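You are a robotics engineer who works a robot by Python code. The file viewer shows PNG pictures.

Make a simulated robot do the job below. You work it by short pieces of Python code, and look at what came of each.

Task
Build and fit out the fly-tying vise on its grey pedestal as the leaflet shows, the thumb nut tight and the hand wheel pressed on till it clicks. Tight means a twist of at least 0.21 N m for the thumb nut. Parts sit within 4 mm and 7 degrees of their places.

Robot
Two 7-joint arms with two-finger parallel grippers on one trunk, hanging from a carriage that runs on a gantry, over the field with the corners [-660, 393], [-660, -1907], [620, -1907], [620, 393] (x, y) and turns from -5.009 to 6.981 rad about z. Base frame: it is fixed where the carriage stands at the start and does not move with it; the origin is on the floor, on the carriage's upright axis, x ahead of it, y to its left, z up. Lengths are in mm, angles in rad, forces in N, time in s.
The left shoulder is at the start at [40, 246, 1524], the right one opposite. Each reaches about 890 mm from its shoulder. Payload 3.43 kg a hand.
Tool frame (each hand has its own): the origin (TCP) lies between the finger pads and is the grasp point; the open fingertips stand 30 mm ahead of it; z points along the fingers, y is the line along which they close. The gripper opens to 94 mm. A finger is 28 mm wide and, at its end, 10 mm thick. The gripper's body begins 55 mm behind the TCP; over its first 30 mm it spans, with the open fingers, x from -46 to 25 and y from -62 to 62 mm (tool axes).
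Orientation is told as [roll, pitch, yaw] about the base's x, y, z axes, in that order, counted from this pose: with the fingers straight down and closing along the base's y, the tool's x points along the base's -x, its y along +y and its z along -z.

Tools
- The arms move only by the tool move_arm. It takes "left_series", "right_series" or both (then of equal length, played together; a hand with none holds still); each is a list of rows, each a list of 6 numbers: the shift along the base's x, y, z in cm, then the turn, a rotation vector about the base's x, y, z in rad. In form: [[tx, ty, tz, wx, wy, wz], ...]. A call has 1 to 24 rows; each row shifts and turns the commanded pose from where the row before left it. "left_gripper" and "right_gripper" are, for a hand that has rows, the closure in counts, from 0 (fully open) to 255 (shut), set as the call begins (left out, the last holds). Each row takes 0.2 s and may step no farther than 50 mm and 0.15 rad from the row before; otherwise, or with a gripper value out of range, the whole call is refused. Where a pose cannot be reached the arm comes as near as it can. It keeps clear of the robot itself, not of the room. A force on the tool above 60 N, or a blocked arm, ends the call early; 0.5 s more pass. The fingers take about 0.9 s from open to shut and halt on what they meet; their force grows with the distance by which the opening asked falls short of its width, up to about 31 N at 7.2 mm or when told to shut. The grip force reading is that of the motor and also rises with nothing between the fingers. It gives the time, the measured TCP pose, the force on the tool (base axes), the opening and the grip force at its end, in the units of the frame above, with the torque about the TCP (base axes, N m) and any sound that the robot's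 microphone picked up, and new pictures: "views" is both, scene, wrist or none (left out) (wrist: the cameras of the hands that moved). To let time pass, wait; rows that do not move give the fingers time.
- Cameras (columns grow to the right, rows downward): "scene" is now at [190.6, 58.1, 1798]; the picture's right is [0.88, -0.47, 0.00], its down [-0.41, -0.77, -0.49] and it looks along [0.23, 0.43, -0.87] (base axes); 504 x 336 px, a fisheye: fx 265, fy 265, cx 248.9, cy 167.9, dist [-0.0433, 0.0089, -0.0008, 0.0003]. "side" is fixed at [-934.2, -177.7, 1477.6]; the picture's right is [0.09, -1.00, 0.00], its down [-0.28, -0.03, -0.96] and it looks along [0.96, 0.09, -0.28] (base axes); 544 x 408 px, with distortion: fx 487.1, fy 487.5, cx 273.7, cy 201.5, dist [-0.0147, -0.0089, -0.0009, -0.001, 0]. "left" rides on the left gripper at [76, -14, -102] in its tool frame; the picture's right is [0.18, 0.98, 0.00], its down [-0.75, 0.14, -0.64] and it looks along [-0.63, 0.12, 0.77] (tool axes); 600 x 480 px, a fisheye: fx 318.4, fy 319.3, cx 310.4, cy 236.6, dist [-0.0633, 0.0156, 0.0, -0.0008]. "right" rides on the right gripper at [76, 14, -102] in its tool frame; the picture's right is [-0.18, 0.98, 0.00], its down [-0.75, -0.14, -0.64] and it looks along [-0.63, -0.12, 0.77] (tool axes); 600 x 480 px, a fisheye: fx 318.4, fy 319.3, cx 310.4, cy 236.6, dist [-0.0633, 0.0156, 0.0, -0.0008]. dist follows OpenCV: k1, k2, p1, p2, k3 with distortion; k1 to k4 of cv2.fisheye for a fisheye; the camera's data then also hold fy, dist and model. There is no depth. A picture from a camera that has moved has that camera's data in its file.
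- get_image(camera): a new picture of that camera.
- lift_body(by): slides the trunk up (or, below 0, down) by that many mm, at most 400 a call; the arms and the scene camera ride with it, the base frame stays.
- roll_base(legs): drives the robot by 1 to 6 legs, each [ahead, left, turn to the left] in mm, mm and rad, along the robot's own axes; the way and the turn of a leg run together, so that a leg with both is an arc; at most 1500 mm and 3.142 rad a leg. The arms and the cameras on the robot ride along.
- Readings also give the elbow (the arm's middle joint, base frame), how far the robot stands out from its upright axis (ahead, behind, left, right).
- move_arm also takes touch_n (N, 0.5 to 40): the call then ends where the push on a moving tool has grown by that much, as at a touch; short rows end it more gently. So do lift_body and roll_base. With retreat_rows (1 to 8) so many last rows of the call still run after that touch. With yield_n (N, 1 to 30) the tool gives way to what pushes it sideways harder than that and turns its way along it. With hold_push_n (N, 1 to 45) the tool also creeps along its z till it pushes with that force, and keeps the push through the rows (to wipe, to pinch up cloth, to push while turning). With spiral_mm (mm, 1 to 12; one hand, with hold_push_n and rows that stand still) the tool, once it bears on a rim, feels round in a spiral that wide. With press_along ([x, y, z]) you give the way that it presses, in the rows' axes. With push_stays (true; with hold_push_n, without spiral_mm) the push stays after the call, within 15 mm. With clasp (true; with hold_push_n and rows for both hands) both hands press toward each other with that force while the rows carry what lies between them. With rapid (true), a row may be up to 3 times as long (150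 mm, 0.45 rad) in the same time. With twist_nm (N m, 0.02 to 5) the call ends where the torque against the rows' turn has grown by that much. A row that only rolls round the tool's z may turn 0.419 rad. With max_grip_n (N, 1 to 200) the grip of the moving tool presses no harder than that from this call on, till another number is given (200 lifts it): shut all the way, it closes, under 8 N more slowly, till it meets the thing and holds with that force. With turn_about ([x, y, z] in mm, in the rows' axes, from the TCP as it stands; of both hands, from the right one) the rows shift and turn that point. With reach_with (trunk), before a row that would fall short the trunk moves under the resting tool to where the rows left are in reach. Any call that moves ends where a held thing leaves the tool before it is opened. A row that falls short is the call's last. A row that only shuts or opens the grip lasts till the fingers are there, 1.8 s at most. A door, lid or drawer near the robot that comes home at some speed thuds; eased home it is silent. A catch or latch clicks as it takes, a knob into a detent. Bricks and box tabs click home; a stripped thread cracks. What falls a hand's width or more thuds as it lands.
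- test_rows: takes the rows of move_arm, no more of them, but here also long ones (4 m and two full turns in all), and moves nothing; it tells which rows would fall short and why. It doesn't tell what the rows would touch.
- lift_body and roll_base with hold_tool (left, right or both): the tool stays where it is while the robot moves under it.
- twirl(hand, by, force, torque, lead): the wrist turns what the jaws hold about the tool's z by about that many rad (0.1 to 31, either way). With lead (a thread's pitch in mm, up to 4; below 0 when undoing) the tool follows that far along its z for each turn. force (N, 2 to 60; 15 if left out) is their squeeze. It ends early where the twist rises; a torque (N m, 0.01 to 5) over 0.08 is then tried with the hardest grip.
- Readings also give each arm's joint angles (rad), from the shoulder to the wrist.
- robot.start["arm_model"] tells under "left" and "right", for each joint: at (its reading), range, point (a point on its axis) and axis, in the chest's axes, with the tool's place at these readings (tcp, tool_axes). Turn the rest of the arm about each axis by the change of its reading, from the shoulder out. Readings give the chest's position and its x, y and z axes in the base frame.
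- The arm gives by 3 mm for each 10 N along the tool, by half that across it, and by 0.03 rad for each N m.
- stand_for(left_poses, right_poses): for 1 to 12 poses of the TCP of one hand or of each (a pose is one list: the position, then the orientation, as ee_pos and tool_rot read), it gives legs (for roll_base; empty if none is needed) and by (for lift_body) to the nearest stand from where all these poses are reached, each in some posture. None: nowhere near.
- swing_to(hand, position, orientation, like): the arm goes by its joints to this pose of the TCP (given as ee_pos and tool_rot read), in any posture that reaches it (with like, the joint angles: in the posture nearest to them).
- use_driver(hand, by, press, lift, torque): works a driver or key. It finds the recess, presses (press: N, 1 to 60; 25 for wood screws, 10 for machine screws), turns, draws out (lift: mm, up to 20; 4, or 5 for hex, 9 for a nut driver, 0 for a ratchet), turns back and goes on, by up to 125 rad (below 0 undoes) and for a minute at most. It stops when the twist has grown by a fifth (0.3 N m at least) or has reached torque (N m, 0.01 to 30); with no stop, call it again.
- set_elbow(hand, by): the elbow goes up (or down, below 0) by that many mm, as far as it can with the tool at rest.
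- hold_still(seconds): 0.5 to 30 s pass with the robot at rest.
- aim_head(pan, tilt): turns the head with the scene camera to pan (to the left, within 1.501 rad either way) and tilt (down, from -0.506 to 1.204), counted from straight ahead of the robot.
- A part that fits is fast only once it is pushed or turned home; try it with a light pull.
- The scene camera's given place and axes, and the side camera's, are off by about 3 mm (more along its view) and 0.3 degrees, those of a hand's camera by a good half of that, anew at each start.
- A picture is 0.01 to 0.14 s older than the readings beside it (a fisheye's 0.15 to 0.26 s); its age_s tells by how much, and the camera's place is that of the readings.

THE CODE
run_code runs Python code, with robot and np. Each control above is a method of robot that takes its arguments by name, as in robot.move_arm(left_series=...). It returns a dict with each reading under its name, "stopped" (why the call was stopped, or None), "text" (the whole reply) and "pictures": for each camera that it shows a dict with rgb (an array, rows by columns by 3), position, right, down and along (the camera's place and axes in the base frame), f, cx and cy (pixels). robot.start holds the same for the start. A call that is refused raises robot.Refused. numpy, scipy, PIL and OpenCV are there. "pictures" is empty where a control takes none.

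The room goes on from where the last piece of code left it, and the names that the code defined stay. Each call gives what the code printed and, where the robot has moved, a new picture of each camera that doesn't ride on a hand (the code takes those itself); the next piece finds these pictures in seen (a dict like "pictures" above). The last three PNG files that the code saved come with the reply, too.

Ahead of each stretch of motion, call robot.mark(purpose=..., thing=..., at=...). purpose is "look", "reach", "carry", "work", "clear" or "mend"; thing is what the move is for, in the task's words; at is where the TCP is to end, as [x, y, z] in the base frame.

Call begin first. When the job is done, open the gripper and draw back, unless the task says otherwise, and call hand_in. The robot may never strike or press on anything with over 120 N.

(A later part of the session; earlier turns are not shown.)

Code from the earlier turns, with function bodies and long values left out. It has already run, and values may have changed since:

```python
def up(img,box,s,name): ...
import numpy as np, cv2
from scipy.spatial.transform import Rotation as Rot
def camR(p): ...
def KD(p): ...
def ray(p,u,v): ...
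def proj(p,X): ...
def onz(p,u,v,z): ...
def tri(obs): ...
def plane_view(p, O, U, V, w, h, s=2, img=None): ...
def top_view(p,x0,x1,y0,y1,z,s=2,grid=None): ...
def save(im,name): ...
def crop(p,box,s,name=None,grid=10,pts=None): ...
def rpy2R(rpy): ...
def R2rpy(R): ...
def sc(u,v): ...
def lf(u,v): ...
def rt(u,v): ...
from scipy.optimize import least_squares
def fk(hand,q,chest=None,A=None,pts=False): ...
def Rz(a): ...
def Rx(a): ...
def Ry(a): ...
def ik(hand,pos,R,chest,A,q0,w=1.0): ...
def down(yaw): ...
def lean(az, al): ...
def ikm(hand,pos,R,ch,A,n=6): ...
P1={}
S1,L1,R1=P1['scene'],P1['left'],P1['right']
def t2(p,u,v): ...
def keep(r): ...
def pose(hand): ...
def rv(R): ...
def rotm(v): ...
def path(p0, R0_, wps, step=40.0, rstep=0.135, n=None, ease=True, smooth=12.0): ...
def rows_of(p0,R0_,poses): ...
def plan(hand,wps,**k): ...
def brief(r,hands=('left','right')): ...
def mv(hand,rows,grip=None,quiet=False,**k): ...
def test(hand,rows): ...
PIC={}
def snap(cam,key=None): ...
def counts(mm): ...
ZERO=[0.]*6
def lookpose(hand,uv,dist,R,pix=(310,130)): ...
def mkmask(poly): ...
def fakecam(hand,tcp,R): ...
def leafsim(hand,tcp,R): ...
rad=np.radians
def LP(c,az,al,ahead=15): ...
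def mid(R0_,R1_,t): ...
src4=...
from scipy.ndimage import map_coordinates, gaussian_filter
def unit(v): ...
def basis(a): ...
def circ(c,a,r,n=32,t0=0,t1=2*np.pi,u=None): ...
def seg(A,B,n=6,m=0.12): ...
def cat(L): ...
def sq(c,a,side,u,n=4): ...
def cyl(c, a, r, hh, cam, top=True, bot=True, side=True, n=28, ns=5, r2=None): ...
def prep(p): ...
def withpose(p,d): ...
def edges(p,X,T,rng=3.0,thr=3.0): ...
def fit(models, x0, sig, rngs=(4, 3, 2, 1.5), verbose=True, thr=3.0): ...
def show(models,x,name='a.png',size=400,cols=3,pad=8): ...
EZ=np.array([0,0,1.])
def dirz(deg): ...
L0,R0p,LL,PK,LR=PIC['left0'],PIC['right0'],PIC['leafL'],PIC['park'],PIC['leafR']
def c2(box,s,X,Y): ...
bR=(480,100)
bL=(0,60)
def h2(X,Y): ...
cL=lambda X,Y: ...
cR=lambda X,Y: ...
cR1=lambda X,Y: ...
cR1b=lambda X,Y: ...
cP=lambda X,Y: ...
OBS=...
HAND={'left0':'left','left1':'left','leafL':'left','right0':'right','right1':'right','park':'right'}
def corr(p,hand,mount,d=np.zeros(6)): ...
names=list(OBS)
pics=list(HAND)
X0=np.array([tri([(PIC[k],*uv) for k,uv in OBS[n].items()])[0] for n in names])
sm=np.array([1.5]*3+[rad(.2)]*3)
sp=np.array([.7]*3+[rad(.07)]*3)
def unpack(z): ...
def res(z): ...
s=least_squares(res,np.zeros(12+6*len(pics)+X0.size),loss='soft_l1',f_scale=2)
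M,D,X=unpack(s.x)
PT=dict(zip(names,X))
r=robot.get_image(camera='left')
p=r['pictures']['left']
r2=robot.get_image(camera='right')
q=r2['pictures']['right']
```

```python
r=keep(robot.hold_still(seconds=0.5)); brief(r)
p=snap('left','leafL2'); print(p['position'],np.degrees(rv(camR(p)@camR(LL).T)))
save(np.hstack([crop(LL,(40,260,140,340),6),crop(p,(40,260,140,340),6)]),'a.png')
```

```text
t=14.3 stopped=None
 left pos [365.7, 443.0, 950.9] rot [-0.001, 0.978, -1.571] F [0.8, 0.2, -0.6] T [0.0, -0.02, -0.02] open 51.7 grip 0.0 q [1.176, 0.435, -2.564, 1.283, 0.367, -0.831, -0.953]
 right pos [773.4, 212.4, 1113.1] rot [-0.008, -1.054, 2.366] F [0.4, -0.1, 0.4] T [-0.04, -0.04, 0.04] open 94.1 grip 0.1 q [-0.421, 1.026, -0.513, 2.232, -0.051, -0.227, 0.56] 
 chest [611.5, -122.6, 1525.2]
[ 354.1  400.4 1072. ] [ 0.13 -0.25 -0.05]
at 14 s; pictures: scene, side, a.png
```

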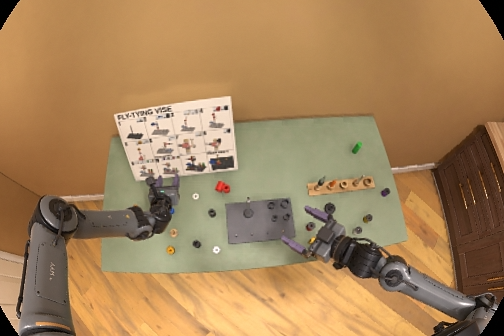

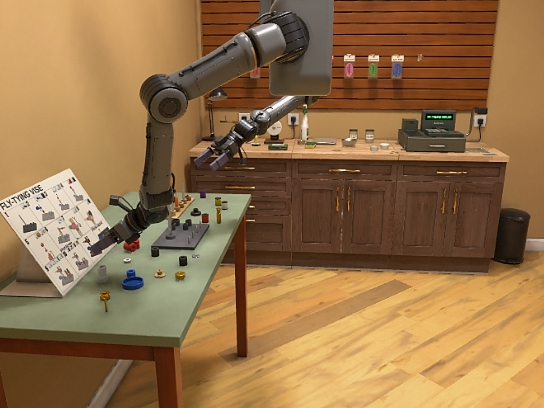

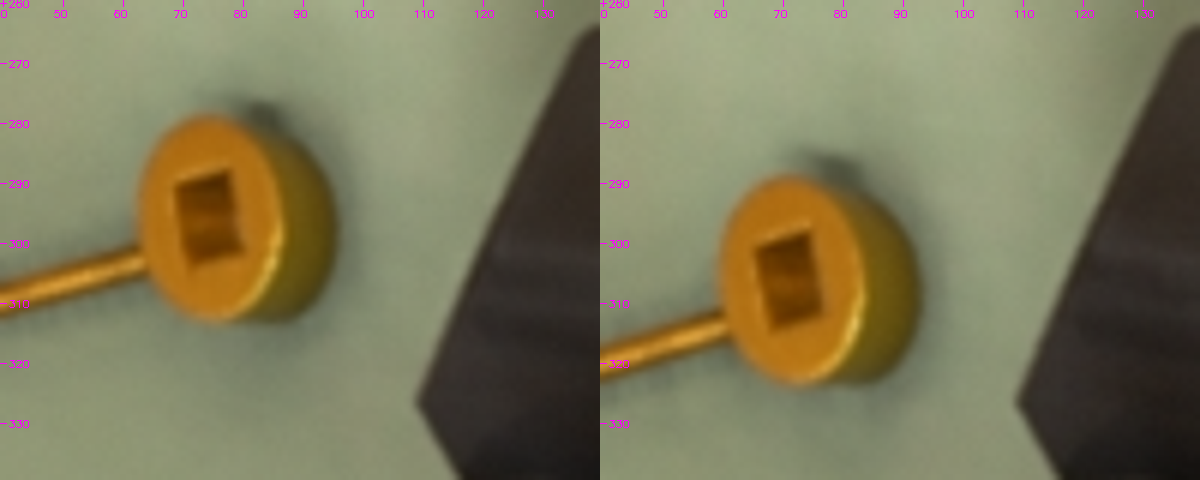

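```python
LL2=PIC['leafL2']
for n in OBS:
    if 'leafL' in OBS[n]:
        u,v=OBS[n].pop('leafL')
        c=np.array([u,v]); 
        a=cv2.cvtColor(LL['rgb'],cv2.COLOR_RGB2GRAY); b=cv2.cvtColor(LL2['rgb'],cv2.COLOR_RGB2GRAY)
        nx,st,er=cv2.calcOpticalFlowPyrLK(a,b,np.float32([[c]]),None,winSize=(17,17),maxLevel=3)
        OBS[n]['leafL2']=tuple(nx[0,0]); print(n,c,nx[0,0])
HAND.pop('leafL'); HAND['leafL2']='left'; pics=list(HAND)
s=least_squares(res,np.zeros(12+6*len(pics)+X0.size),loss='soft_l1',f_scale=2)
M,D,X=unpack(s.x); PT=dict(zip(names,X))
print('rms px',np.sqrt(np.mean(s.fun[:-48]**2))*.4)
for k in M: print(k,M[k][:3],np.degrees(M[k][3:]))
for k in D: print(k,D[k][:3],np.degrees(D[k][3:]))
for n in names: print(n,PT[n])
Q={k:corr(PIC[k],HAND[k],M[HAND[k]],D[k]) for k in pics}
def m_sp(p,sqr=True,rnd=False):
    def f(x):
        c=np.array([x['x'],x['y'],x['z']]); L=[cyl(c,EZ,x['r'],x['h'],p['position'])]
        if sqr: L.append(sq(c,EZ,x['s'],dirz(x['yaw'])))
        if rnd: L.append(circ(c,EZ,x['ri'],14))
        return (p,*cat(L))
    return f
PARTS={};ims=[]
for n,ks,r_,h_,s_,yw in [('spA',['left0','left1','right0','right1','park'],13,25,11,8),('spB',['left0','left1','right0','park'],13,25,11,22),('grey',['left0','right1','park'],13,48,11,40)]:
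    ms=[m_sp(Q[k]) for k in ks]; c=PT[n]
    PARTS[n]=x=fit(ms,dict(x=c[0],y=c[1],z=c[2],r=r_,h=h_,s=s_,yaw=yw),dict(x=2,y=2,z=2,r=1,h=3,s=1,yaw=10),rngs=(2.5,2,1.5))
    ims.append(show(ms+ms[:5-len(ms)],x,None,size=280,cols=5))
save(np.vstack(ims),'a.png')
```

```text
head [524.25 302.25] [524.97 297.16]
crad [ 74.75 296.75] [ 71.62 307.11]
leafbl [110.75 161.75] [103.86 169.49]
leafbr [536.25 232.25] [533.74 226.75]
rms px 0.24448403621313197
left [ 0.6  -2.12  0.11] [-0.14  0.01  0.07]
right [-2.24  0.98  1.3 ] [-0.    0.03  0.06]
left0 [-0.58 -0.06  0.73] [-0.02 -0.01  0.04]
left1 [ 0.29  0.18 -0.23] [-0.    0.02 -0.03]
right0 [ 0.23  0.16 -0.15] [ 0.01  0.02 -0.04]
right1 [-0.07 -0.47 -0.69] [-0.04 -0.03  0.01]
park [ 0.12 -0.08  0.94] [0.04 0.03 0.03]
leafL2 [-0.03  0.25 -0.46] [ 0.01  0.01 -0.02]
ring [450.27 416.31 856.19]
washer [515.43 211.56 849.83]
nut [347.91 217.23 865.75]
spA [509.69 344.68 873.81]
spB [446.84 234.57 874.35]
tray [352.82 367.21 865.97]
grey [306.75 433.7  897.68]
head [568.37 432.15 876.89]
crad [206.54 383.92 864.52]
pin0 [590.44 252.74 885.64]
pin1 [645.09 252.45 886.07]
pin2 [700.35 252.52 885.23]
pin3 [755.68 252.86 884.3 ]
FL [729.87 301.73 882.  ]
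FR [774.09 301.3  882.46]
BL [724.33 351.76 881.79]
BR [774.45 351.83 881.4 ]
stud [ 639.12  332.05 1048.22]
shoulder [ 640.09  332.08 1026.63]
pedBL [560.51 375.9  860.87]
leafbl [199.21 499.09 854.68]
leafbr [617.07 511.39 854.17]
x=509.54(0.07) y=344.73(0.07) z=874.27(0.11) r=12.71(0.06) h=24.61(0.32) s=10.73(0.19) yaw=6.58(2.41) | n=328 med=0.24
x=447.19(0.09) y=234.03(0.09) z=874.65(0.11) r=12.81(0.08) h=23.94(0.42) s=10.60(0.21) yaw=19.89(2.78) | n=228 med=0.24
x=306.79(0.10) y=433.69(0.08) z=896.34(0.17) r=12.65(0.08) h=47.76(0.39) s=10.68(0.22) yaw=49.80(2.75) | n=195 med=0.18
at 14 s; pictures: a.png
```

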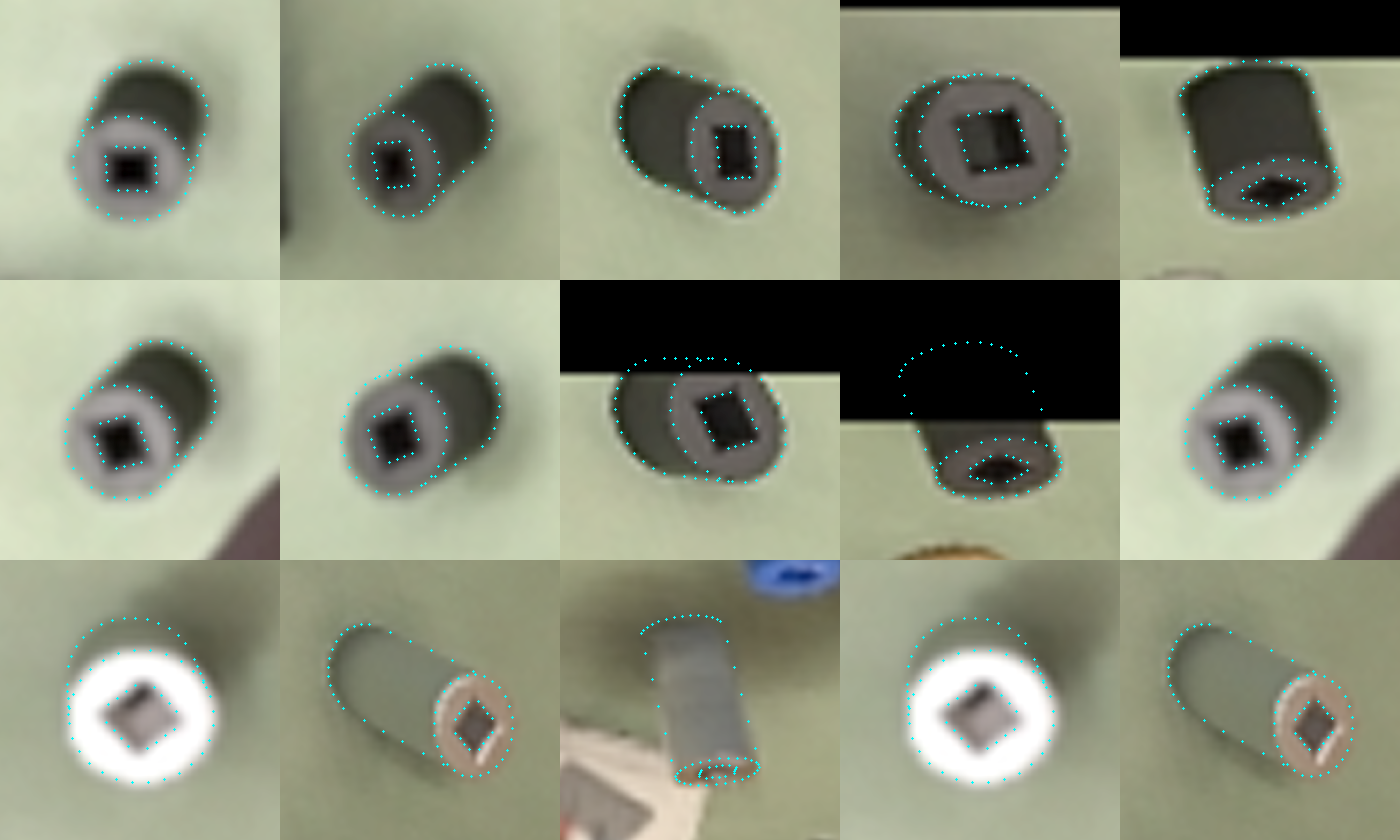

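```python
def stem_edges(x,cam,z0,z1,n=10):
    u=dirz(x['syaw']); v=np.cross(EZ,u); s=x['a']/2; c=np.array([x['sx'],x['sy'],0.])
    K=[c+s*(a*u+b*v) for a,b in((1,1),(-1,1),(-1,-1),(1,-1))]
    d=c-cam; ang=[np.cross(d[:2],(k-cam)[:2])/np.linalg.norm((k-cam)[:2]) for k in K]
    return cat([seg(K[i]+EZ*z0,K[i]+EZ*z1,n,0.03) for i in (int(np.argmin(ang)),int(np.argmax(ang)))])
def m_stem(p,z0,z1,topsq=False,boss=False,stud=False):
    def f(x):
        L=[stem_edges(x,p['position'],z0,z1)]
        if topsq: L.append(sq([x['sx'],x['sy'],x['zs']],EZ,x['a'],dirz(x['syaw'])))
        if boss: L.append(cyl([x['sx'],x['sy'],x['zb']],EZ,x['rb'],x['zb']-x['zp'],p['position'],side=False,r2=x['rb2']))
        if stud: L.append(circ([x['sx'],x['sy'],x['zt']],EZ,x['rs'],10))
        return (p,*cat(L))
    return f
ms=[m_stem(Q['right0'],890,1020,boss=True),m_stem(Q['right1'],930,1020,True,True,True),m_stem(Q['park'],950,1024,True),m_stem(Q['left1'],890,1020,boss=True),m_stem(Q['leafL2'],875,930,boss=True),m_stem(Q['left0'],880,960,boss=True)]
STEM=fit(ms,dict(sx=640,sy=332,a=9.3,syaw=0,zs=1026.5,zb=867,zp=860,rb=14,rb2=16,zt=1048,rs=2.5),dict(sx=1,sy=1,a=1,syaw=2,zs=2,zb=2,zp=1,rb=2,rb2=2,zt=1,rs=.5),rngs=(2.5,2,1.5))
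show(ms,STEM,'a.png',size=460)
def m_tray(p):
    def f(x):
        c=np.array([x['x'],x['y'],x['z']]); u=dirz(x['yaw'])
        L=[cyl(c,EZ,x['r'],x['h'],p['position']),sq(c,EZ,x['s'],u),cyl(c+u*x['L']+EZ*x['dz'],EZ,x['R'],x['H'],p['position'],n=40)]
        return (p,*cat(L))
    return f
ms=[m_tray(Q[k]) for k in ('left0','right1','park')]
PARTS['tray']=fit(ms,dict(x=352.8,y=367.2,z=866,r=13,h=16,s=10.7,yaw=207,L=65,dz=-3,R=30,H=13),dict(x=1,y=1,z=1,r=1,h=2,s=1,yaw=4,L=4,dz=4,R=3,H=4),rngs=(4,3,2,1.5))
a=show(ms,PARTS['tray'],None,size=460)
def m_head(p):
    def f(x):
        c=np.array([x['x'],x['y'],x['z']]); u=dirz(x['yaw']); v=np.cross(EZ,u); b=c+u*x['L']+EZ*x['dz']
        sg=np.sign((p['position']-b)@v)
        L=[cyl(c,EZ,x['r'],x['h'],p['position']),sq(c,EZ,x['s'],u),cyl(b+v*sg*x['H']/2,v*sg,x['R'],x['H'],p['position'],n=30)]
        return (p,*cat(L))
    return f
ms=[m_head(Q[k]) for k in ('left0','right1','right0','left1','leafL2','park')]
PARTS['head']=fit(ms,dict(x=568.4,y=432.1,z=877,r=13,h=27,s=10.4,yaw=157,L=24,dz=-13.5,R=13,H=35),dict(x=1,y=1,z=1,r=1,h=2,s=1,yaw=4,L=3,dz=3,R=2,H=3),rngs=(3,2,1.5))
save(np.vstack([a,show(ms,PARTS['head'],None,size=460)]),'b.png')
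print('corner',tri([(Q['park'],*cP(1153,362)),(Q['leafL2'],*(np.array(h2(50,629))+[-3,12.5])),(Q['left1'],*h2(651,346))]))
print('Ytip',tri([(Q['park'],*cP(1172,482)),(Q['left1'],*h2(659,388))]))
```

```text
sx=639.60(0.07) sy=331.68(0.06) a=9.30(0.10) syaw=0.38(1.14) zs=1027.72(0.18) zb=872.79(0.18) zp=862.96(0.25) rb=14.65(0.09) rb2=17.59(0.14) zt=1047.05(0.66) rs=1.99(0.15) | n=348 med=0.29
x=352.17(0.10) y=366.75(0.08) z=865.48(0.15) r=12.55(0.08) h=15.98(0.28) s=10.63(0.21) yaw=205.52(0.12) L=65.55(0.15) dz=-2.89(0.25) R=28.82(0.08) H=12.89(0.28) | n=411 med=0.24
x=568.49(0.07) y=432.42(0.06) z=876.77(0.09) r=12.70(0.05) h=27.51(0.20) s=10.37(0.16) yaw=154.28(0.18) L=25.88(0.11) dz=-13.77(0.17) R=13.40(0.08) H=33.92(0.13) | n=697 med=0.24
corner (array([135.91, 350.74, 851.8 ]), [0.38, 0.97, 0.82])
Ytip (array([129.63, 359.12, 901.17]), [0.07, 0.07])
at 14 s; pictures: a.png, b.png
```

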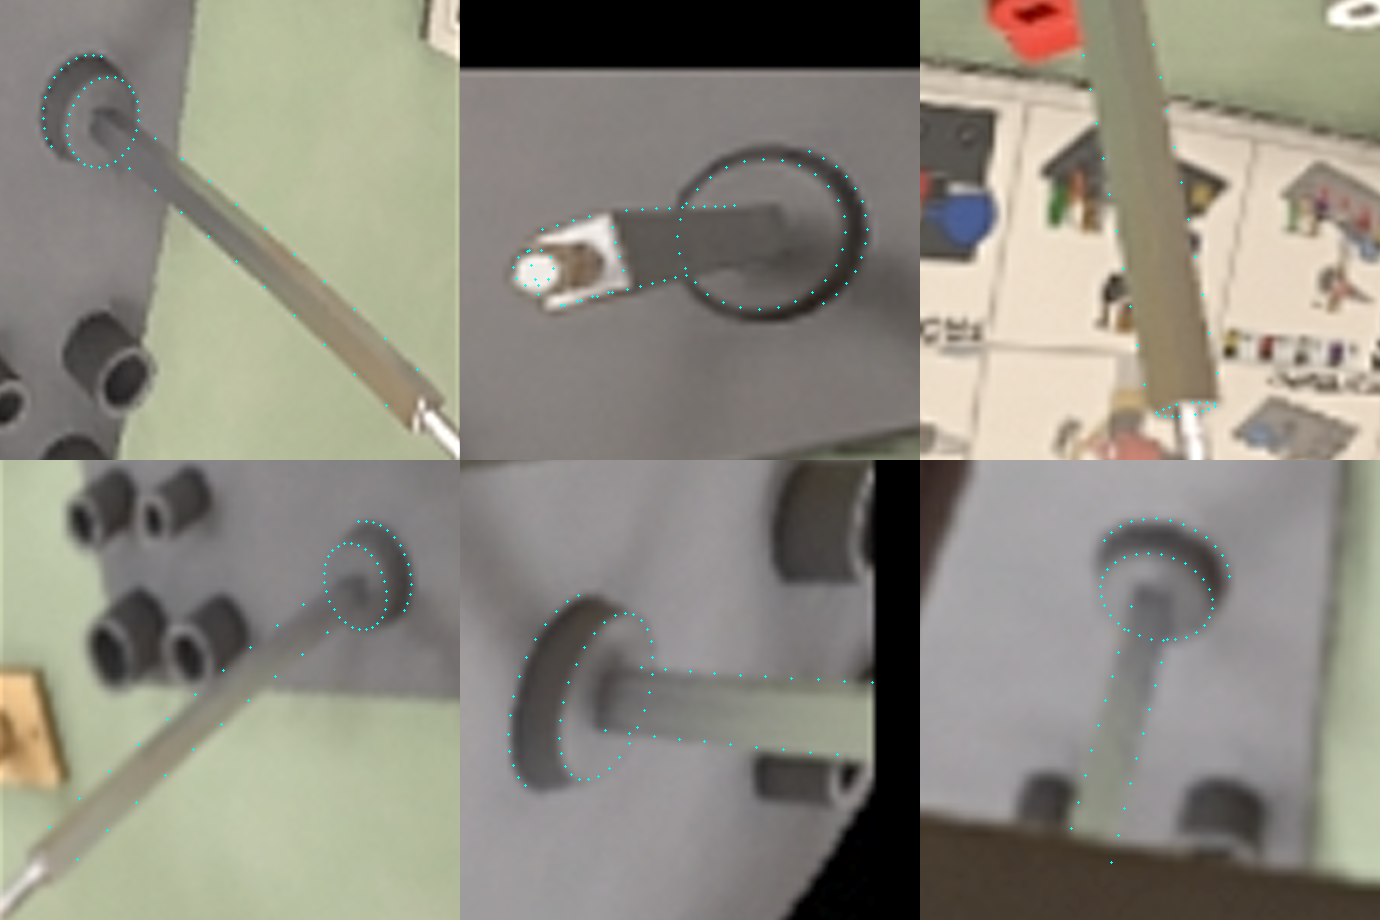

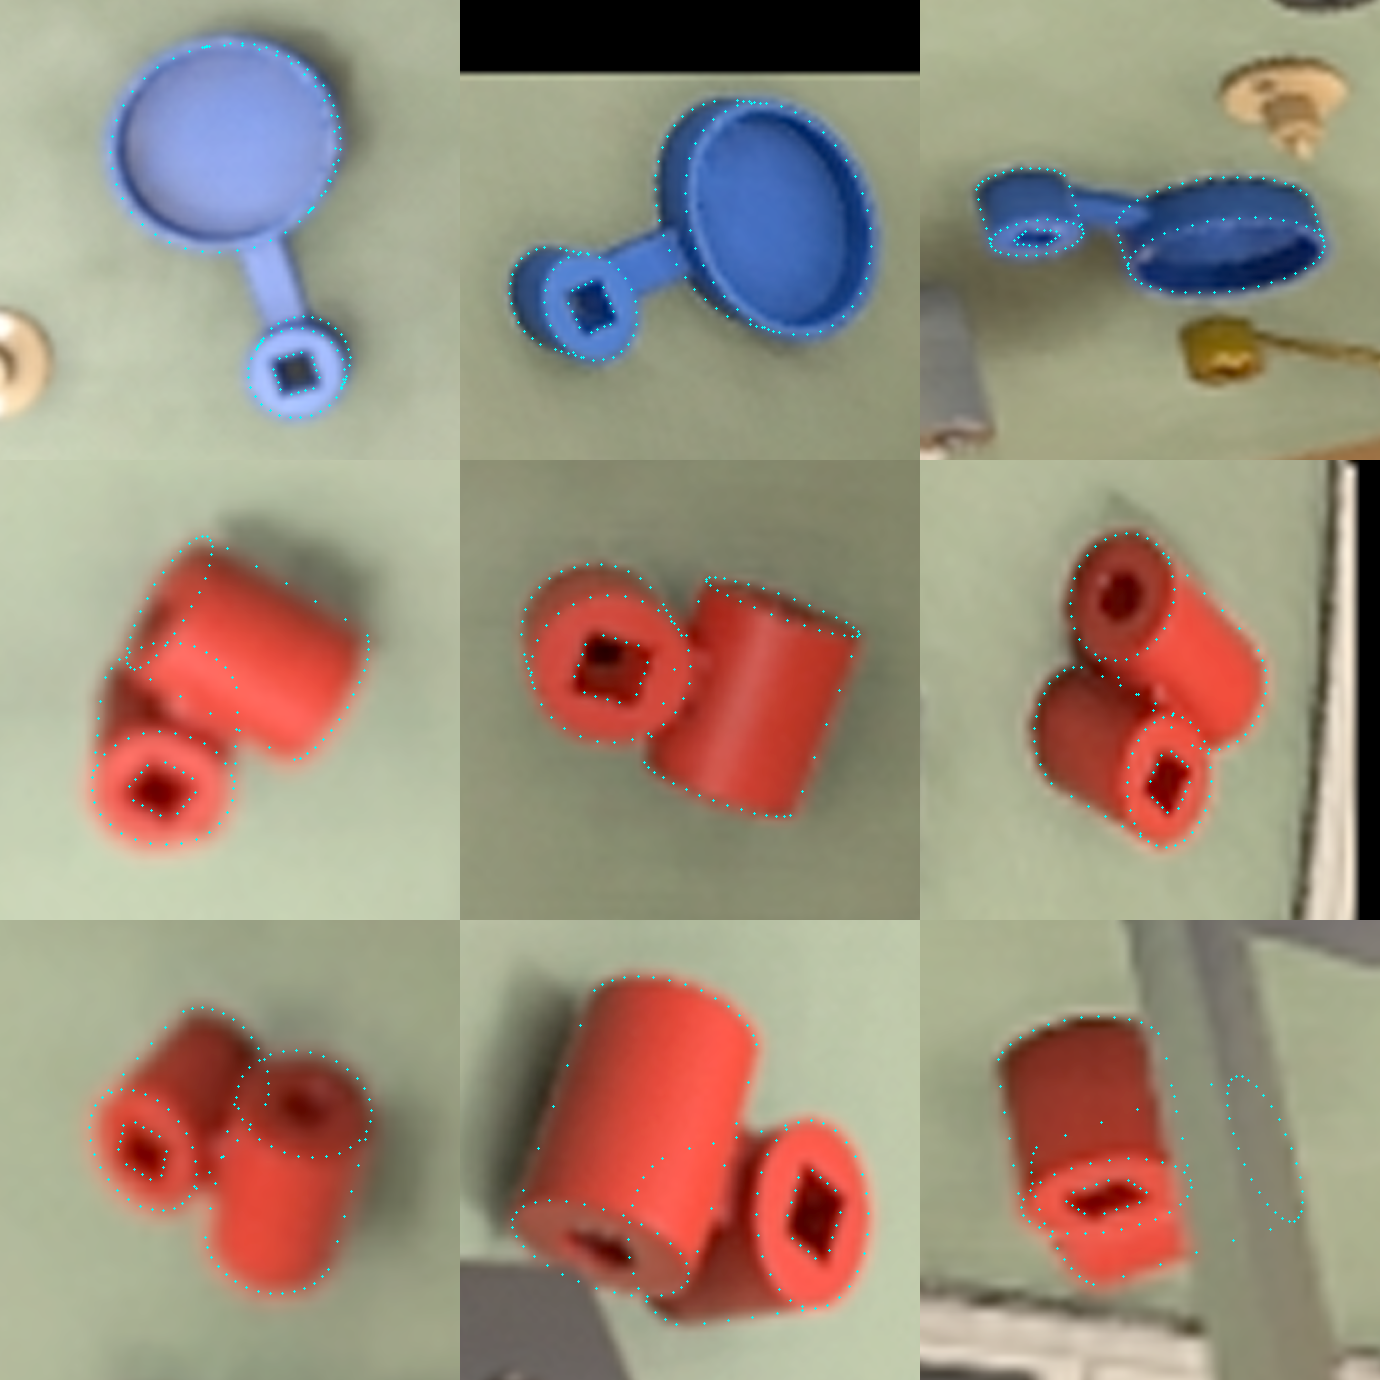

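```python
src5=r'''
CN={}
NOM={'left':np.array([76.,-14,-102]),'right':np.array([76.,14,-102])}
def nomC(hand):
    Cs=[p['tcp'][hand][1].T@camR(p) for k,p in PIC.items() if HANDOF.get(k)==hand]
    return Rot.from_matrix(np.array(Cs)).mean().as_matrix()
def best_pose(p,hand):
    t,R=p['tcp'][hand]; R2=camR(p)@CN[hand].T; R=rotm(.5*rv(R2@R.T))@R
    return (t+p['position']-R@NOM[hand])/2,R
def camfrom(p,hand,t,R):
    q=dict(p); m=M[hand]; q['position']=t+R@(NOM[hand]+m[:3]); C=R@rotm(m[3:])@CN[hand]
    q['right'],q['down'],q['along']=C.T; q['t']=t; q['R']=R; return q
def shot(hand,key=None):
    p=snap(hand,key)
    if key: HANDOF[key]=hand
    q=camfrom(p,hand,*best_pose(p,hand)); prep(q); return q
CMD={}
def go(hand,wps,grip=None,settle=0,cur=None,step=40.,rstep=.135,n=None,ease=True,smooth=12.,pre=0,dry=False,**k):
    p,R=cur if cur is not None else CMD[hand]
    poses=path(p,R,wps,step=step,rstep=rstep,n=n,ease=ease,smooth=smooth); rows=[ZERO]*pre+rows_of(p,R,poses)+[ZERO]*settle
    if dry:
        test(hand,rows[:24]); return rows
    while rows:
        part,rows=rows[:24],rows[24:]
        r=mv(hand,part,grip,quiet=bool(rows),**k)
        if r['stopped']:
            if rows: brief(r,(hand,))
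            break
    if r['stopped']: CMD[hand]=pose(hand)
    else:
        CMD[hand]=poses[-1]
        print(' read-cmd',pose(hand)[0]-poses[-1][0],np.degrees(rv(pose(hand)[1]@poses[-1][1].T)))
    return r
def gripto(hand,c,n=1,**k): return mv(hand,[ZERO]*n,c,**k)
def LG(c,az,al,ax=13.,ztip=None,z=None):
    # leaning grasp of an upright part with its axis at c(x,y); lowest finger corner at ztip
    R=lean(np.radians(az),np.radians(al)); a=np.radians(al)
    if z is None: z=ztip+30*np.cos(a)+14*np.sin(a)
    return np.array([c[0],c[1],z])-dirz(az)*ax,R
ZT=849.5
'''
open('lib5.py','w').write(src5); exec(src5)
HANDOF=dict(HAND); HANDOF['leafR']='right'
PIC['leafR']['tcp']=PIC['leafR']['tcp']
for hd in ('left','right'): CN[hd]=nomC(hd)
for hd,k in (('left','leafL2'),('right','park')): CMD[hd]=best_pose(PIC[k],hd); print(CMD[hd][0])
x=PARTS['spA']; g,Rg=LG([x['x'],x['y']],x['yaw'],50,ztip=ZT+2.5); pre=g-Rg[:,2]*45
wp=[([415,385,948],mid(CMD['left'][1],Rg,.55)),(pre,Rg)]
go('left',wp,dry=True,settle=2)
robot.mark(purpose='reach',thing='black spacer',at=g.tolist())
go('left',wp,settle=2)
p=shot('left','spA_pre')
x=fit([m_sp(p)],dict(x,),dict(x=2,y=2,z=.5,r=.3,h=.5,s=.5,yaw=5),rngs=(5,3,2,1.5))
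show([m_sp(p)],x,'a.png',size=600); crop(p,(0,0,600,480),2,'b.png',grid=50); print(p['t'],pre)
```

```text
[366.86 442.8  951.45]
[ 773.75  212.19 1112.41]
left 14 rows: every row is in reach
t=17.3 stopped=None
 left pos [462.3, 340.5, 912.0] rot [0.002, 0.875, -3.029] F [1.0, 0.6, -0.2] T [-0.03, 0.02, 0.03] open 51.7 grip 0.1 q [1.044, 0.468, -2.423, 1.009, 0.363, 0.524, -1.997] 
 chest [611.5, -122.6, 1525.1] left joints allow a turn about the tool's z of: [1.047, -6.283]
 read-cmd [-0.08  1.21  1.07] [-0.06 -0.14 -0.22]
x=507.85(0.24) y=346.54(0.05) z=874.28(0.49) r=12.76(0.06) h=24.84(0.32) s=10.93(0.14) yaw=7.89(1.66) | n=68 med=0.20
[462.64 340.44 911.18] [462.38 339.29 910.93]
at 17 s; pictures: scene, side, a.png, b.png
```

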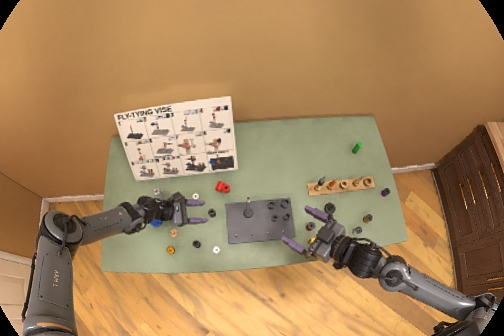

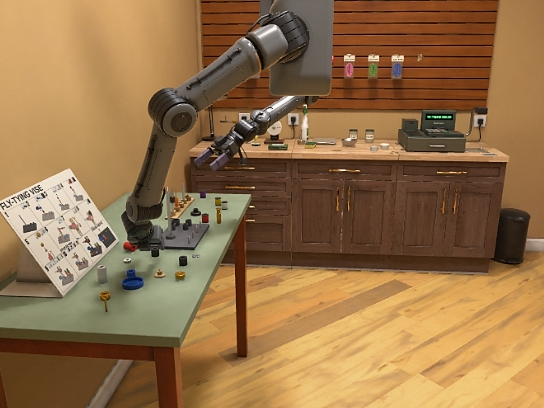

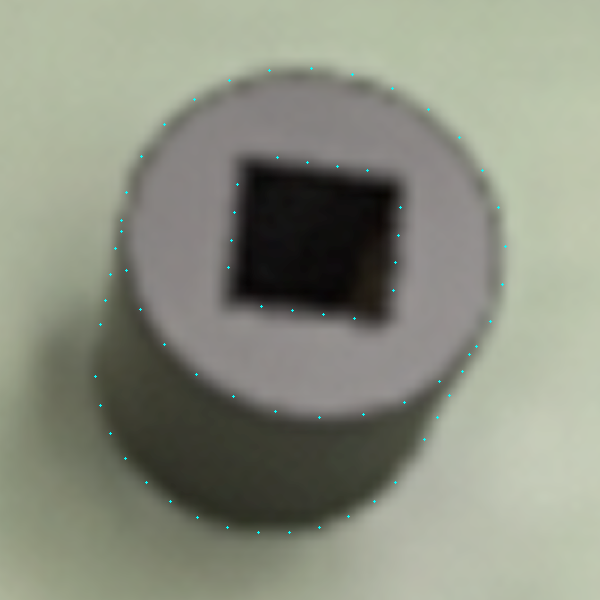

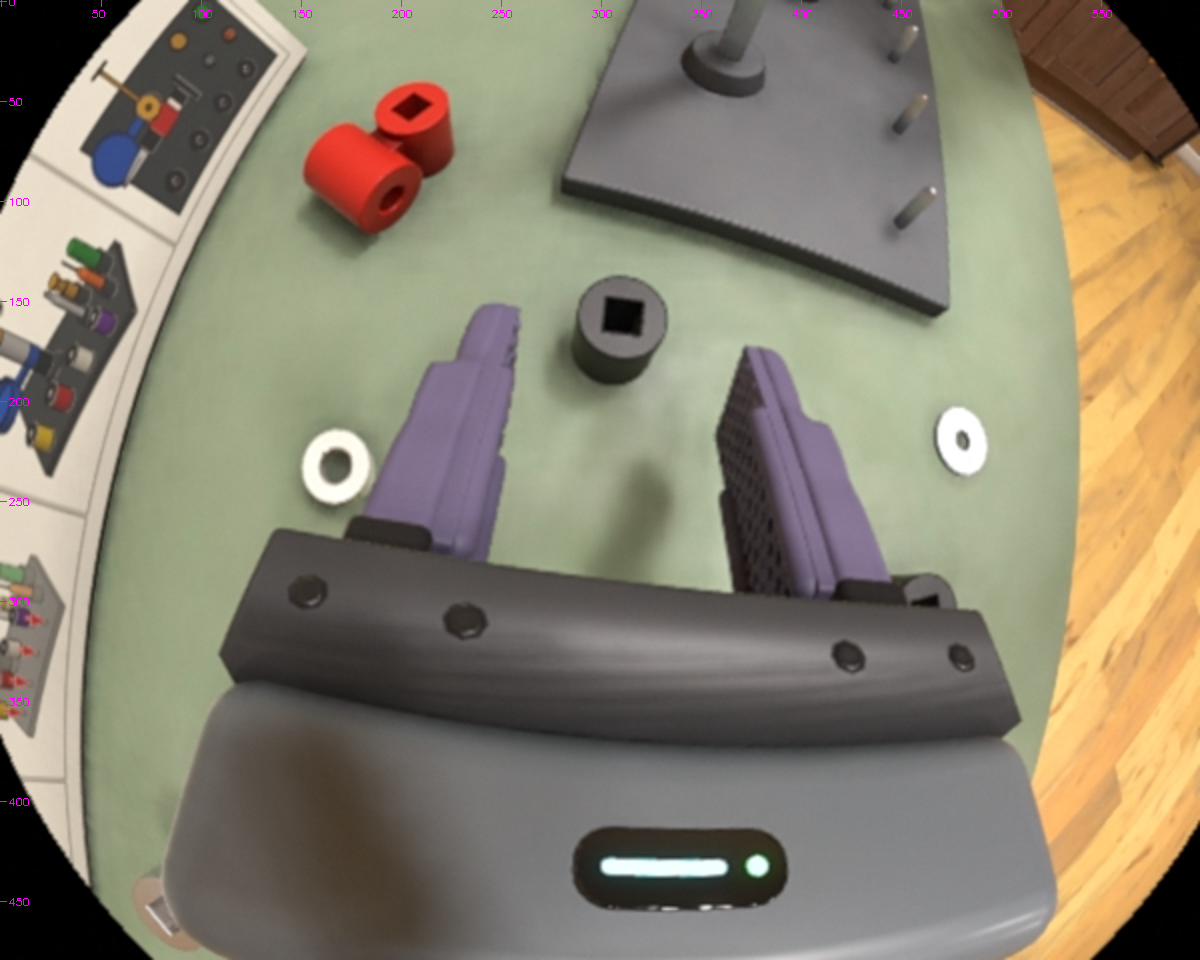

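```python
a=crop(PIC['spA_pre'],(220,140,400,235),7,grid=10); b=crop(L1,(190,135,440,235),5,grid=10)
c=crop(R1,(180,130,440,230),5,grid=10)
W_=max(a.shape[1],b.shape[1],c.shape[1]); pad=lambda im:np.pad(im,((0,0),(0,W_-im.shape[1]),(0,0)))
save(np.vstack([pad(a),pad(b),pad(c)]),'a.png')
def toolcam(hand,m):
    q=dict(P1[hand]); q['position']=NOM[hand]+m[:3]; q['right'],q['down'],q['along']=(rotm(m[3:])@CN[hand]).T; return q
for hd,op in (('left',51.7),('left',93.8),('right',94.1)):
    K=np.array([[14,-op/2,30],[-14,-op/2,30],[14,op/2,30],[-14,op/2,30]])
    print(hd,op,proj(toolcam(hd,np.zeros(6)),K).ravel(),proj(toolcam(hd,M[hd]),K).ravel())
crop(PIC['spA_pre'],(140,0,520,260),4,'b.png',grid=20)
```

```text
left 51.7 [259.37 149.1  253.79 199.43 369.06 167.55 353.95 214.62] [263.19 150.98 257.36 201.14 372.46 169.34 357.17 216.07]
left 93.8 [215.13 143.83 213.54 193.99 409.12 176.23 391.34 220.89] [218.78 145.66 216.98 195.73 412.09 177.88 394.22 222.19]
right 94.1 [211.18 176.36 229.01 220.99 405.72 143.68 407.33 193.83] [207.4  174.44 225.68 219.67 404.33 140.72 406.25 191.82]
at 17 s; pictures: a.png, b.png
```

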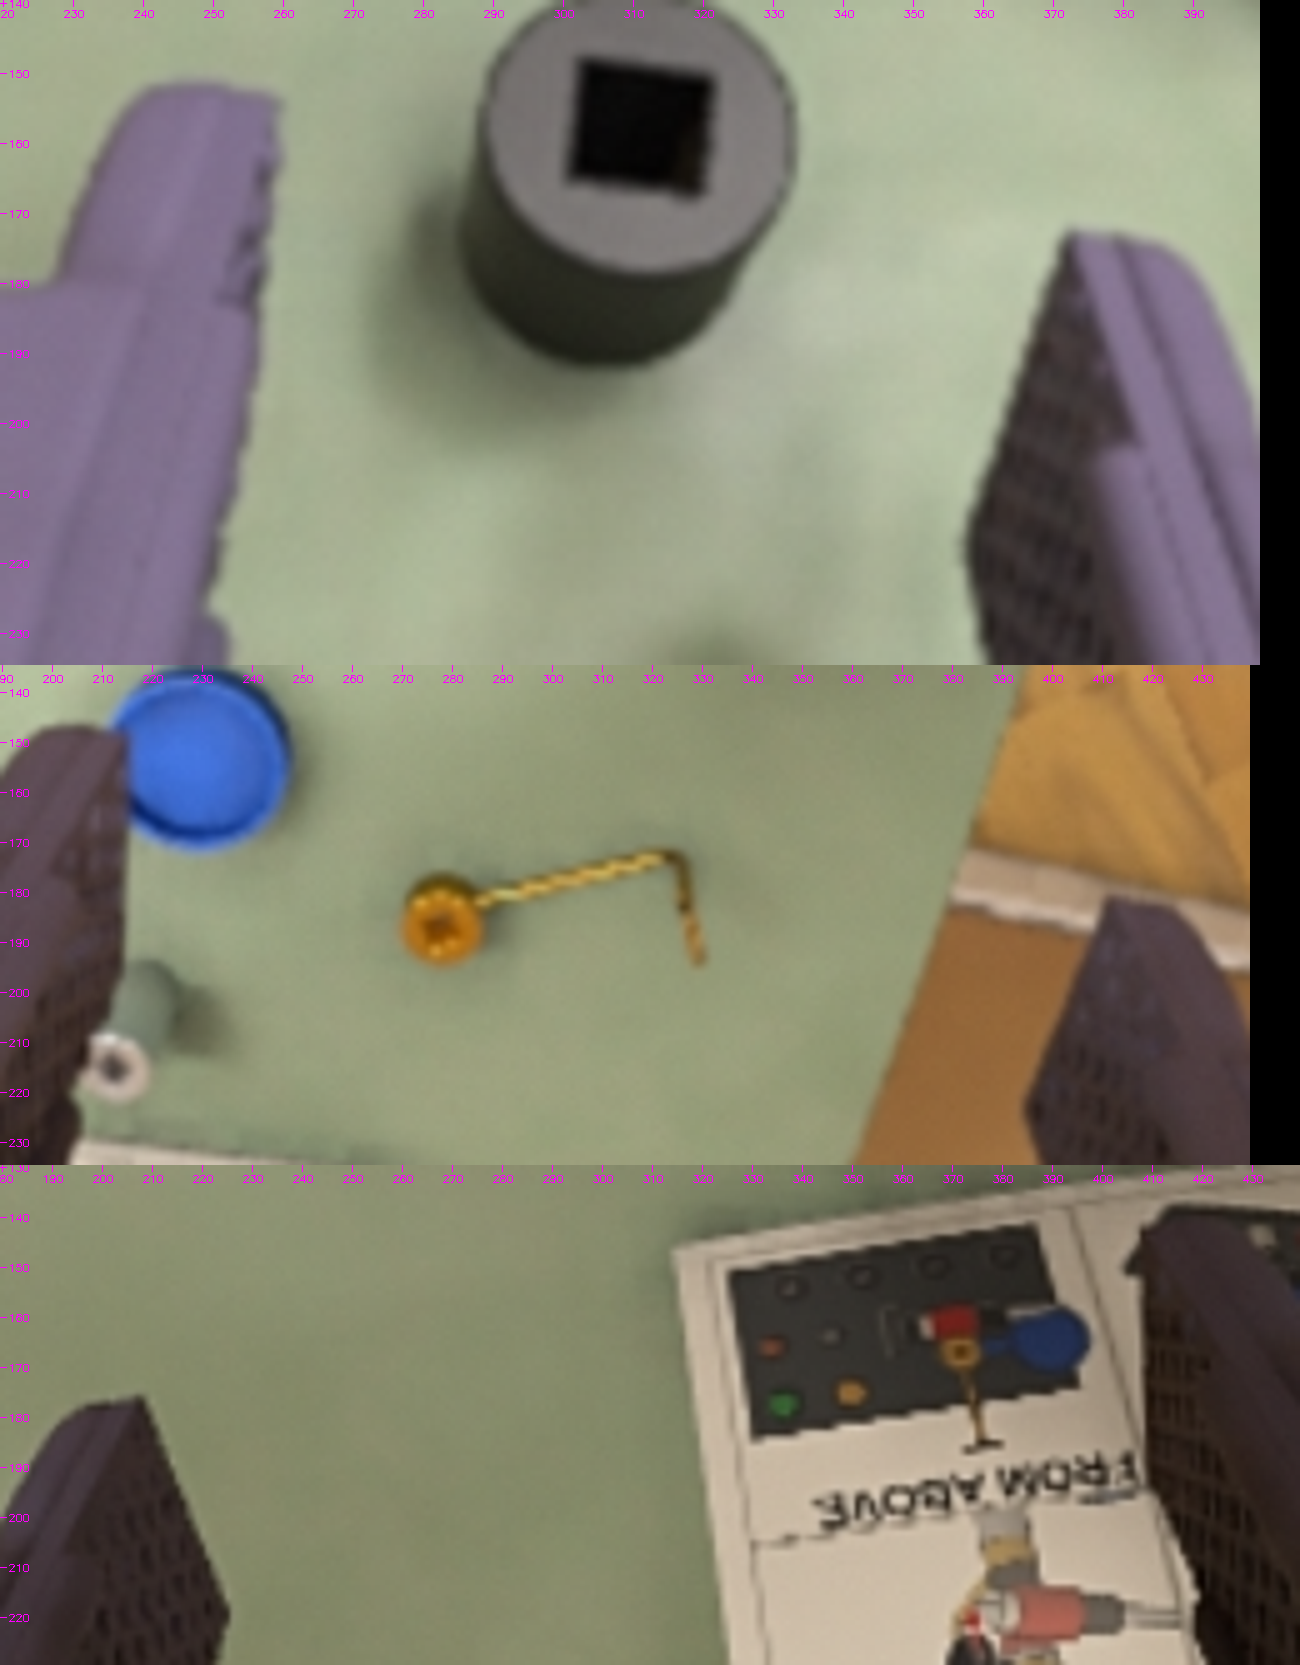

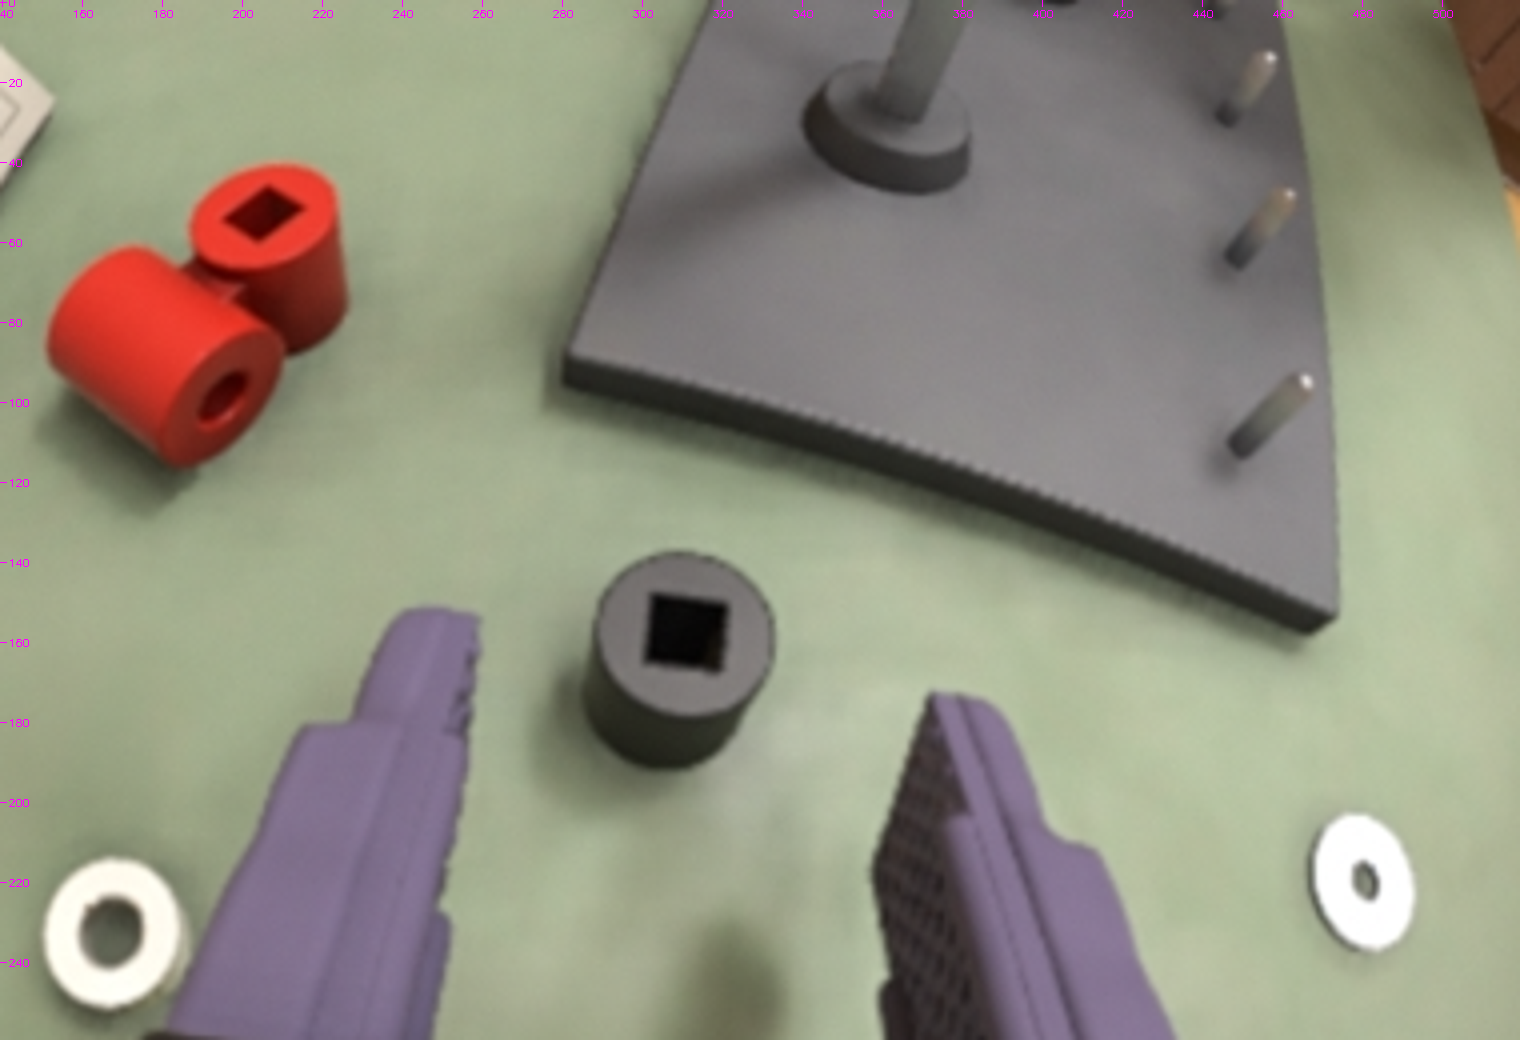

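```python
c4=lambda X,Y:c2((140,0),4,X,Y)
for n,uv in dict(spA=c4(686,632),head=c4(264,213),ring=c4(112,932),washer=c4(1365,881),pin0=c4(1303,383),pin1=c4(1287,197),pin2=c4(1267,60),pedBL=c4(566,354),leafbr=c4(56,101)).items(): OBS[n]['spA_pre']=uv
HAND['spA_pre']='left'
TIPS=[('left',51.7,1,-1,(259.3,153.7)),('left',51.7,1,1,(372.4,172.6)),('left',51.7,-1,1,(357.3,218.2)),('left',93.8,1,-1,(215,148.2)),('left',93.8,1,1,(411.2,181)),('left',93.8,-1,1,(394.6,224)),
      ('right',94.1,1,-1,(208,176)),('right',94.1,-1,-1,(225.2,219.8)),('right',94.1,1,1,(408.3,142.5)),('right',94.1,-1,1,(409.2,192))]
def BA():
    global M,PT,Q,TIP
    names=list(OBS); pics=list(HAND); BP={k:best_pose(PIC[k],HAND[k]) for k in pics}
    X0=np.array([PT[n] if n in PT else tri([(PIC[k],*uv) for k,uv in OBS[n].items()])[0] for n in names])
    sm=np.array([1.5]*3+[rad(.2)]*3); sp=np.array([.6]*3+[rad(.06)]*3); npz=15+6*len(pics)
    def un(z):
        global M
        M={'left':z[:6]*sm,'right':z[6:12]*sm}; D={k:z[15+6*i:21+6*i]*sp for i,k in enumerate(pics)}
        Q={k:camfrom(PIC[k],HAND[k],BP[k][0]+D[k][:3],rotm(D[k][3:])@BP[k][1]) for k in pics}
        return D,Q,X0+z[npz:].reshape(-1,3),z[12:15]*[1,1,1.]+[14,0,30]
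    def res(z):
        D,Q,X,tp=un(z)
        a=[(proj(Q[k],X[i])-uv)/.35 for i,n in enumerate(names) for k,uv in OBS[n].items()]
        b=[(proj(toolcam(hd,M[hd]),np.array([sx*tp[0],sy*(op/2+tp[1]),tp[2]]))-uv)/.6 for hd,op,sx,sy,uv in TIPS]
        return np.r_[np.concatenate(a),np.concatenate(b),z[:npz]]
    s=least_squares(res,np.zeros(npz+X0.size),loss='soft_l1',f_scale=2)
    D,Q,X,TIP=un(s.x); PT=dict(zip(names,X))
    print('rms',np.sqrt(np.mean(s.fun[:-npz]**2)),'tip',TIP)
    for k in M: print(k,M[k][:3],np.degrees(M[k][3:]))
    for k in D: print(k,D[k][:3],np.degrees(D[k][3:]))
    for n in names: print(n,PT[n],end='; ')
BA()
```

```text
rms 0.7199650476104215 tip [13.6   0.81 29.24]
left [ 1.57 -1.19  0.32] [-0.07 -0.06  0.06]
right [-1.87  0.09  0.79] [-0.05  0.06  0.05]
left0 [-0.32  0.07  0.68] [-0.01 -0.02  0.03]
left1 [ 0.2   0.36 -0.05] [ 0.01  0.03 -0.02]
right0 [ 0.22  0.17 -0.15] [ 0.01  0.01 -0.04]
right1 [-0.58 -0.11 -0.58] [-0.01 -0.02 -0.  ]
park [ 0.32 -0.21  0.5 ] [0.   0.01 0.03]
leafL2 [-0.01  0.14 -0.59] [ 0.    0.02 -0.06]
spA_pre [ 0.11 -0.42  0.19] [ 0.01 -0.01  0.05]
ring [449.98 417.13 855.33]; washer [514.96 211.08 850.3 ]; nut [347.4  217.23 864.78]; spA [509.59 345.38 872.79]; spB [446.59 234.71 873.55]; tray [352.26 367.73 864.99]; grey [306.02 434.42 896.8 ]; head [568.48 432.94 876.12]; crad [205.58 384.25 863.74]; pin0 [590.03 252.18 886.32]; pin1 [644.77 252.02 886.07]; pin2 [700.04 252.06 885.53]; pin3 [756.02 252.8  883.94]; FL [730.48 302.05 881.31]; FR [774.76 301.62 881.76]; BL [724.89 352.19 881.16]; BR [775.1  352.25 880.76]; stud [ 639.7   332.34 1048.08]; shoulder [ 640.55  332.44 1026.39]; pedBL [560.88 376.44 860.5 ]; leafbl [198.23 499.85 853.86]; leafbr [617.68 512.08 853.11];
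at 17 s; pictures: none, as the robot has not moved
```

```python
ZT=848.8
p=Q['spA_pre']
x=fit([m_sp(p)],dict(PARTS['spA'],z=873),dict(x=2,y=2,z=.3,r=.3,h=.5,s=.5,yaw=5),rngs=(4,2,1.5))
g,Rg=LG([x['x'],x['y']],7.5,50,ztip=ZT+3)
off=CMD['left'][0]-p['t']; print(off,g)
robot.mark(purpose='reach',thing='black spacer',at=g.tolist())
go('left',[(g+off,Rg)],grip=counts(40),step=14)
r=gripto('left',255,1)
r=keep(robot.hold_still(seconds=0.5)); brief(r,('left',))
p=shot('left','spA_in'); crop(p,(200,120,420,300),5,'a.png')
```

```text
x=509.55(0.15) y=345.44(0.05) z=873.05(0.30) r=12.92(0.05) h=25.01(0.32) s=11.03(0.14) yaw=7.91(1.62) | n=68 med=0.22
[-0.37 -0.73 -0.44] [496.66 343.74 881.81]
t=18.6 stopped=None
 left pos [498.0, 344.6, 881.2] rot [0.005, 0.877, -3.012] F [0.3, -0.6, -0.6] T [0.02, -0.03, 0.02] open 39.6 grip 0.0 q [0.908, 0.374, -2.257, 0.833, 0.253, 0.564, -2.068] 
 chest [611.6, -122.7, 1525.9] left joints allow a turn about the tool's z of: [1.222, -6.283]
 read-cmd [ 1.7   1.59 -0.16] [-0.15 -0.27 -0.29]
t=19.3 stopped=None
 left pos [497.9, 344.7, 881.2] rot [0.005, 0.877, -3.01] F [-0.3, 0.6, 0.3] T [-0.03, 0.04, -0.01] open 24.5 grip 31.5 q [0.908, 0.374, -2.257, 0.831, 0.251, 0.564, -2.068] 
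 chest [611.5, -122.6, 1525.9] left joints allow a turn about the tool's z of: [1.222, -6.283]
t=19.8 stopped=None
 left pos [497.9, 344.7, 881.3] rot [0.005, 0.877, -3.012] F [0.9, -0.2, -0.6] T [0.01, -0.01, -0.01] open 24.5 grip 31.2 q [0.908, 0.374, -2.257, 0.831, 0.251, 0.564, -2.068] 
 chest [611.5, -122.6, 1525.9]
at 20 s; pictures: scene, side, a.png
```

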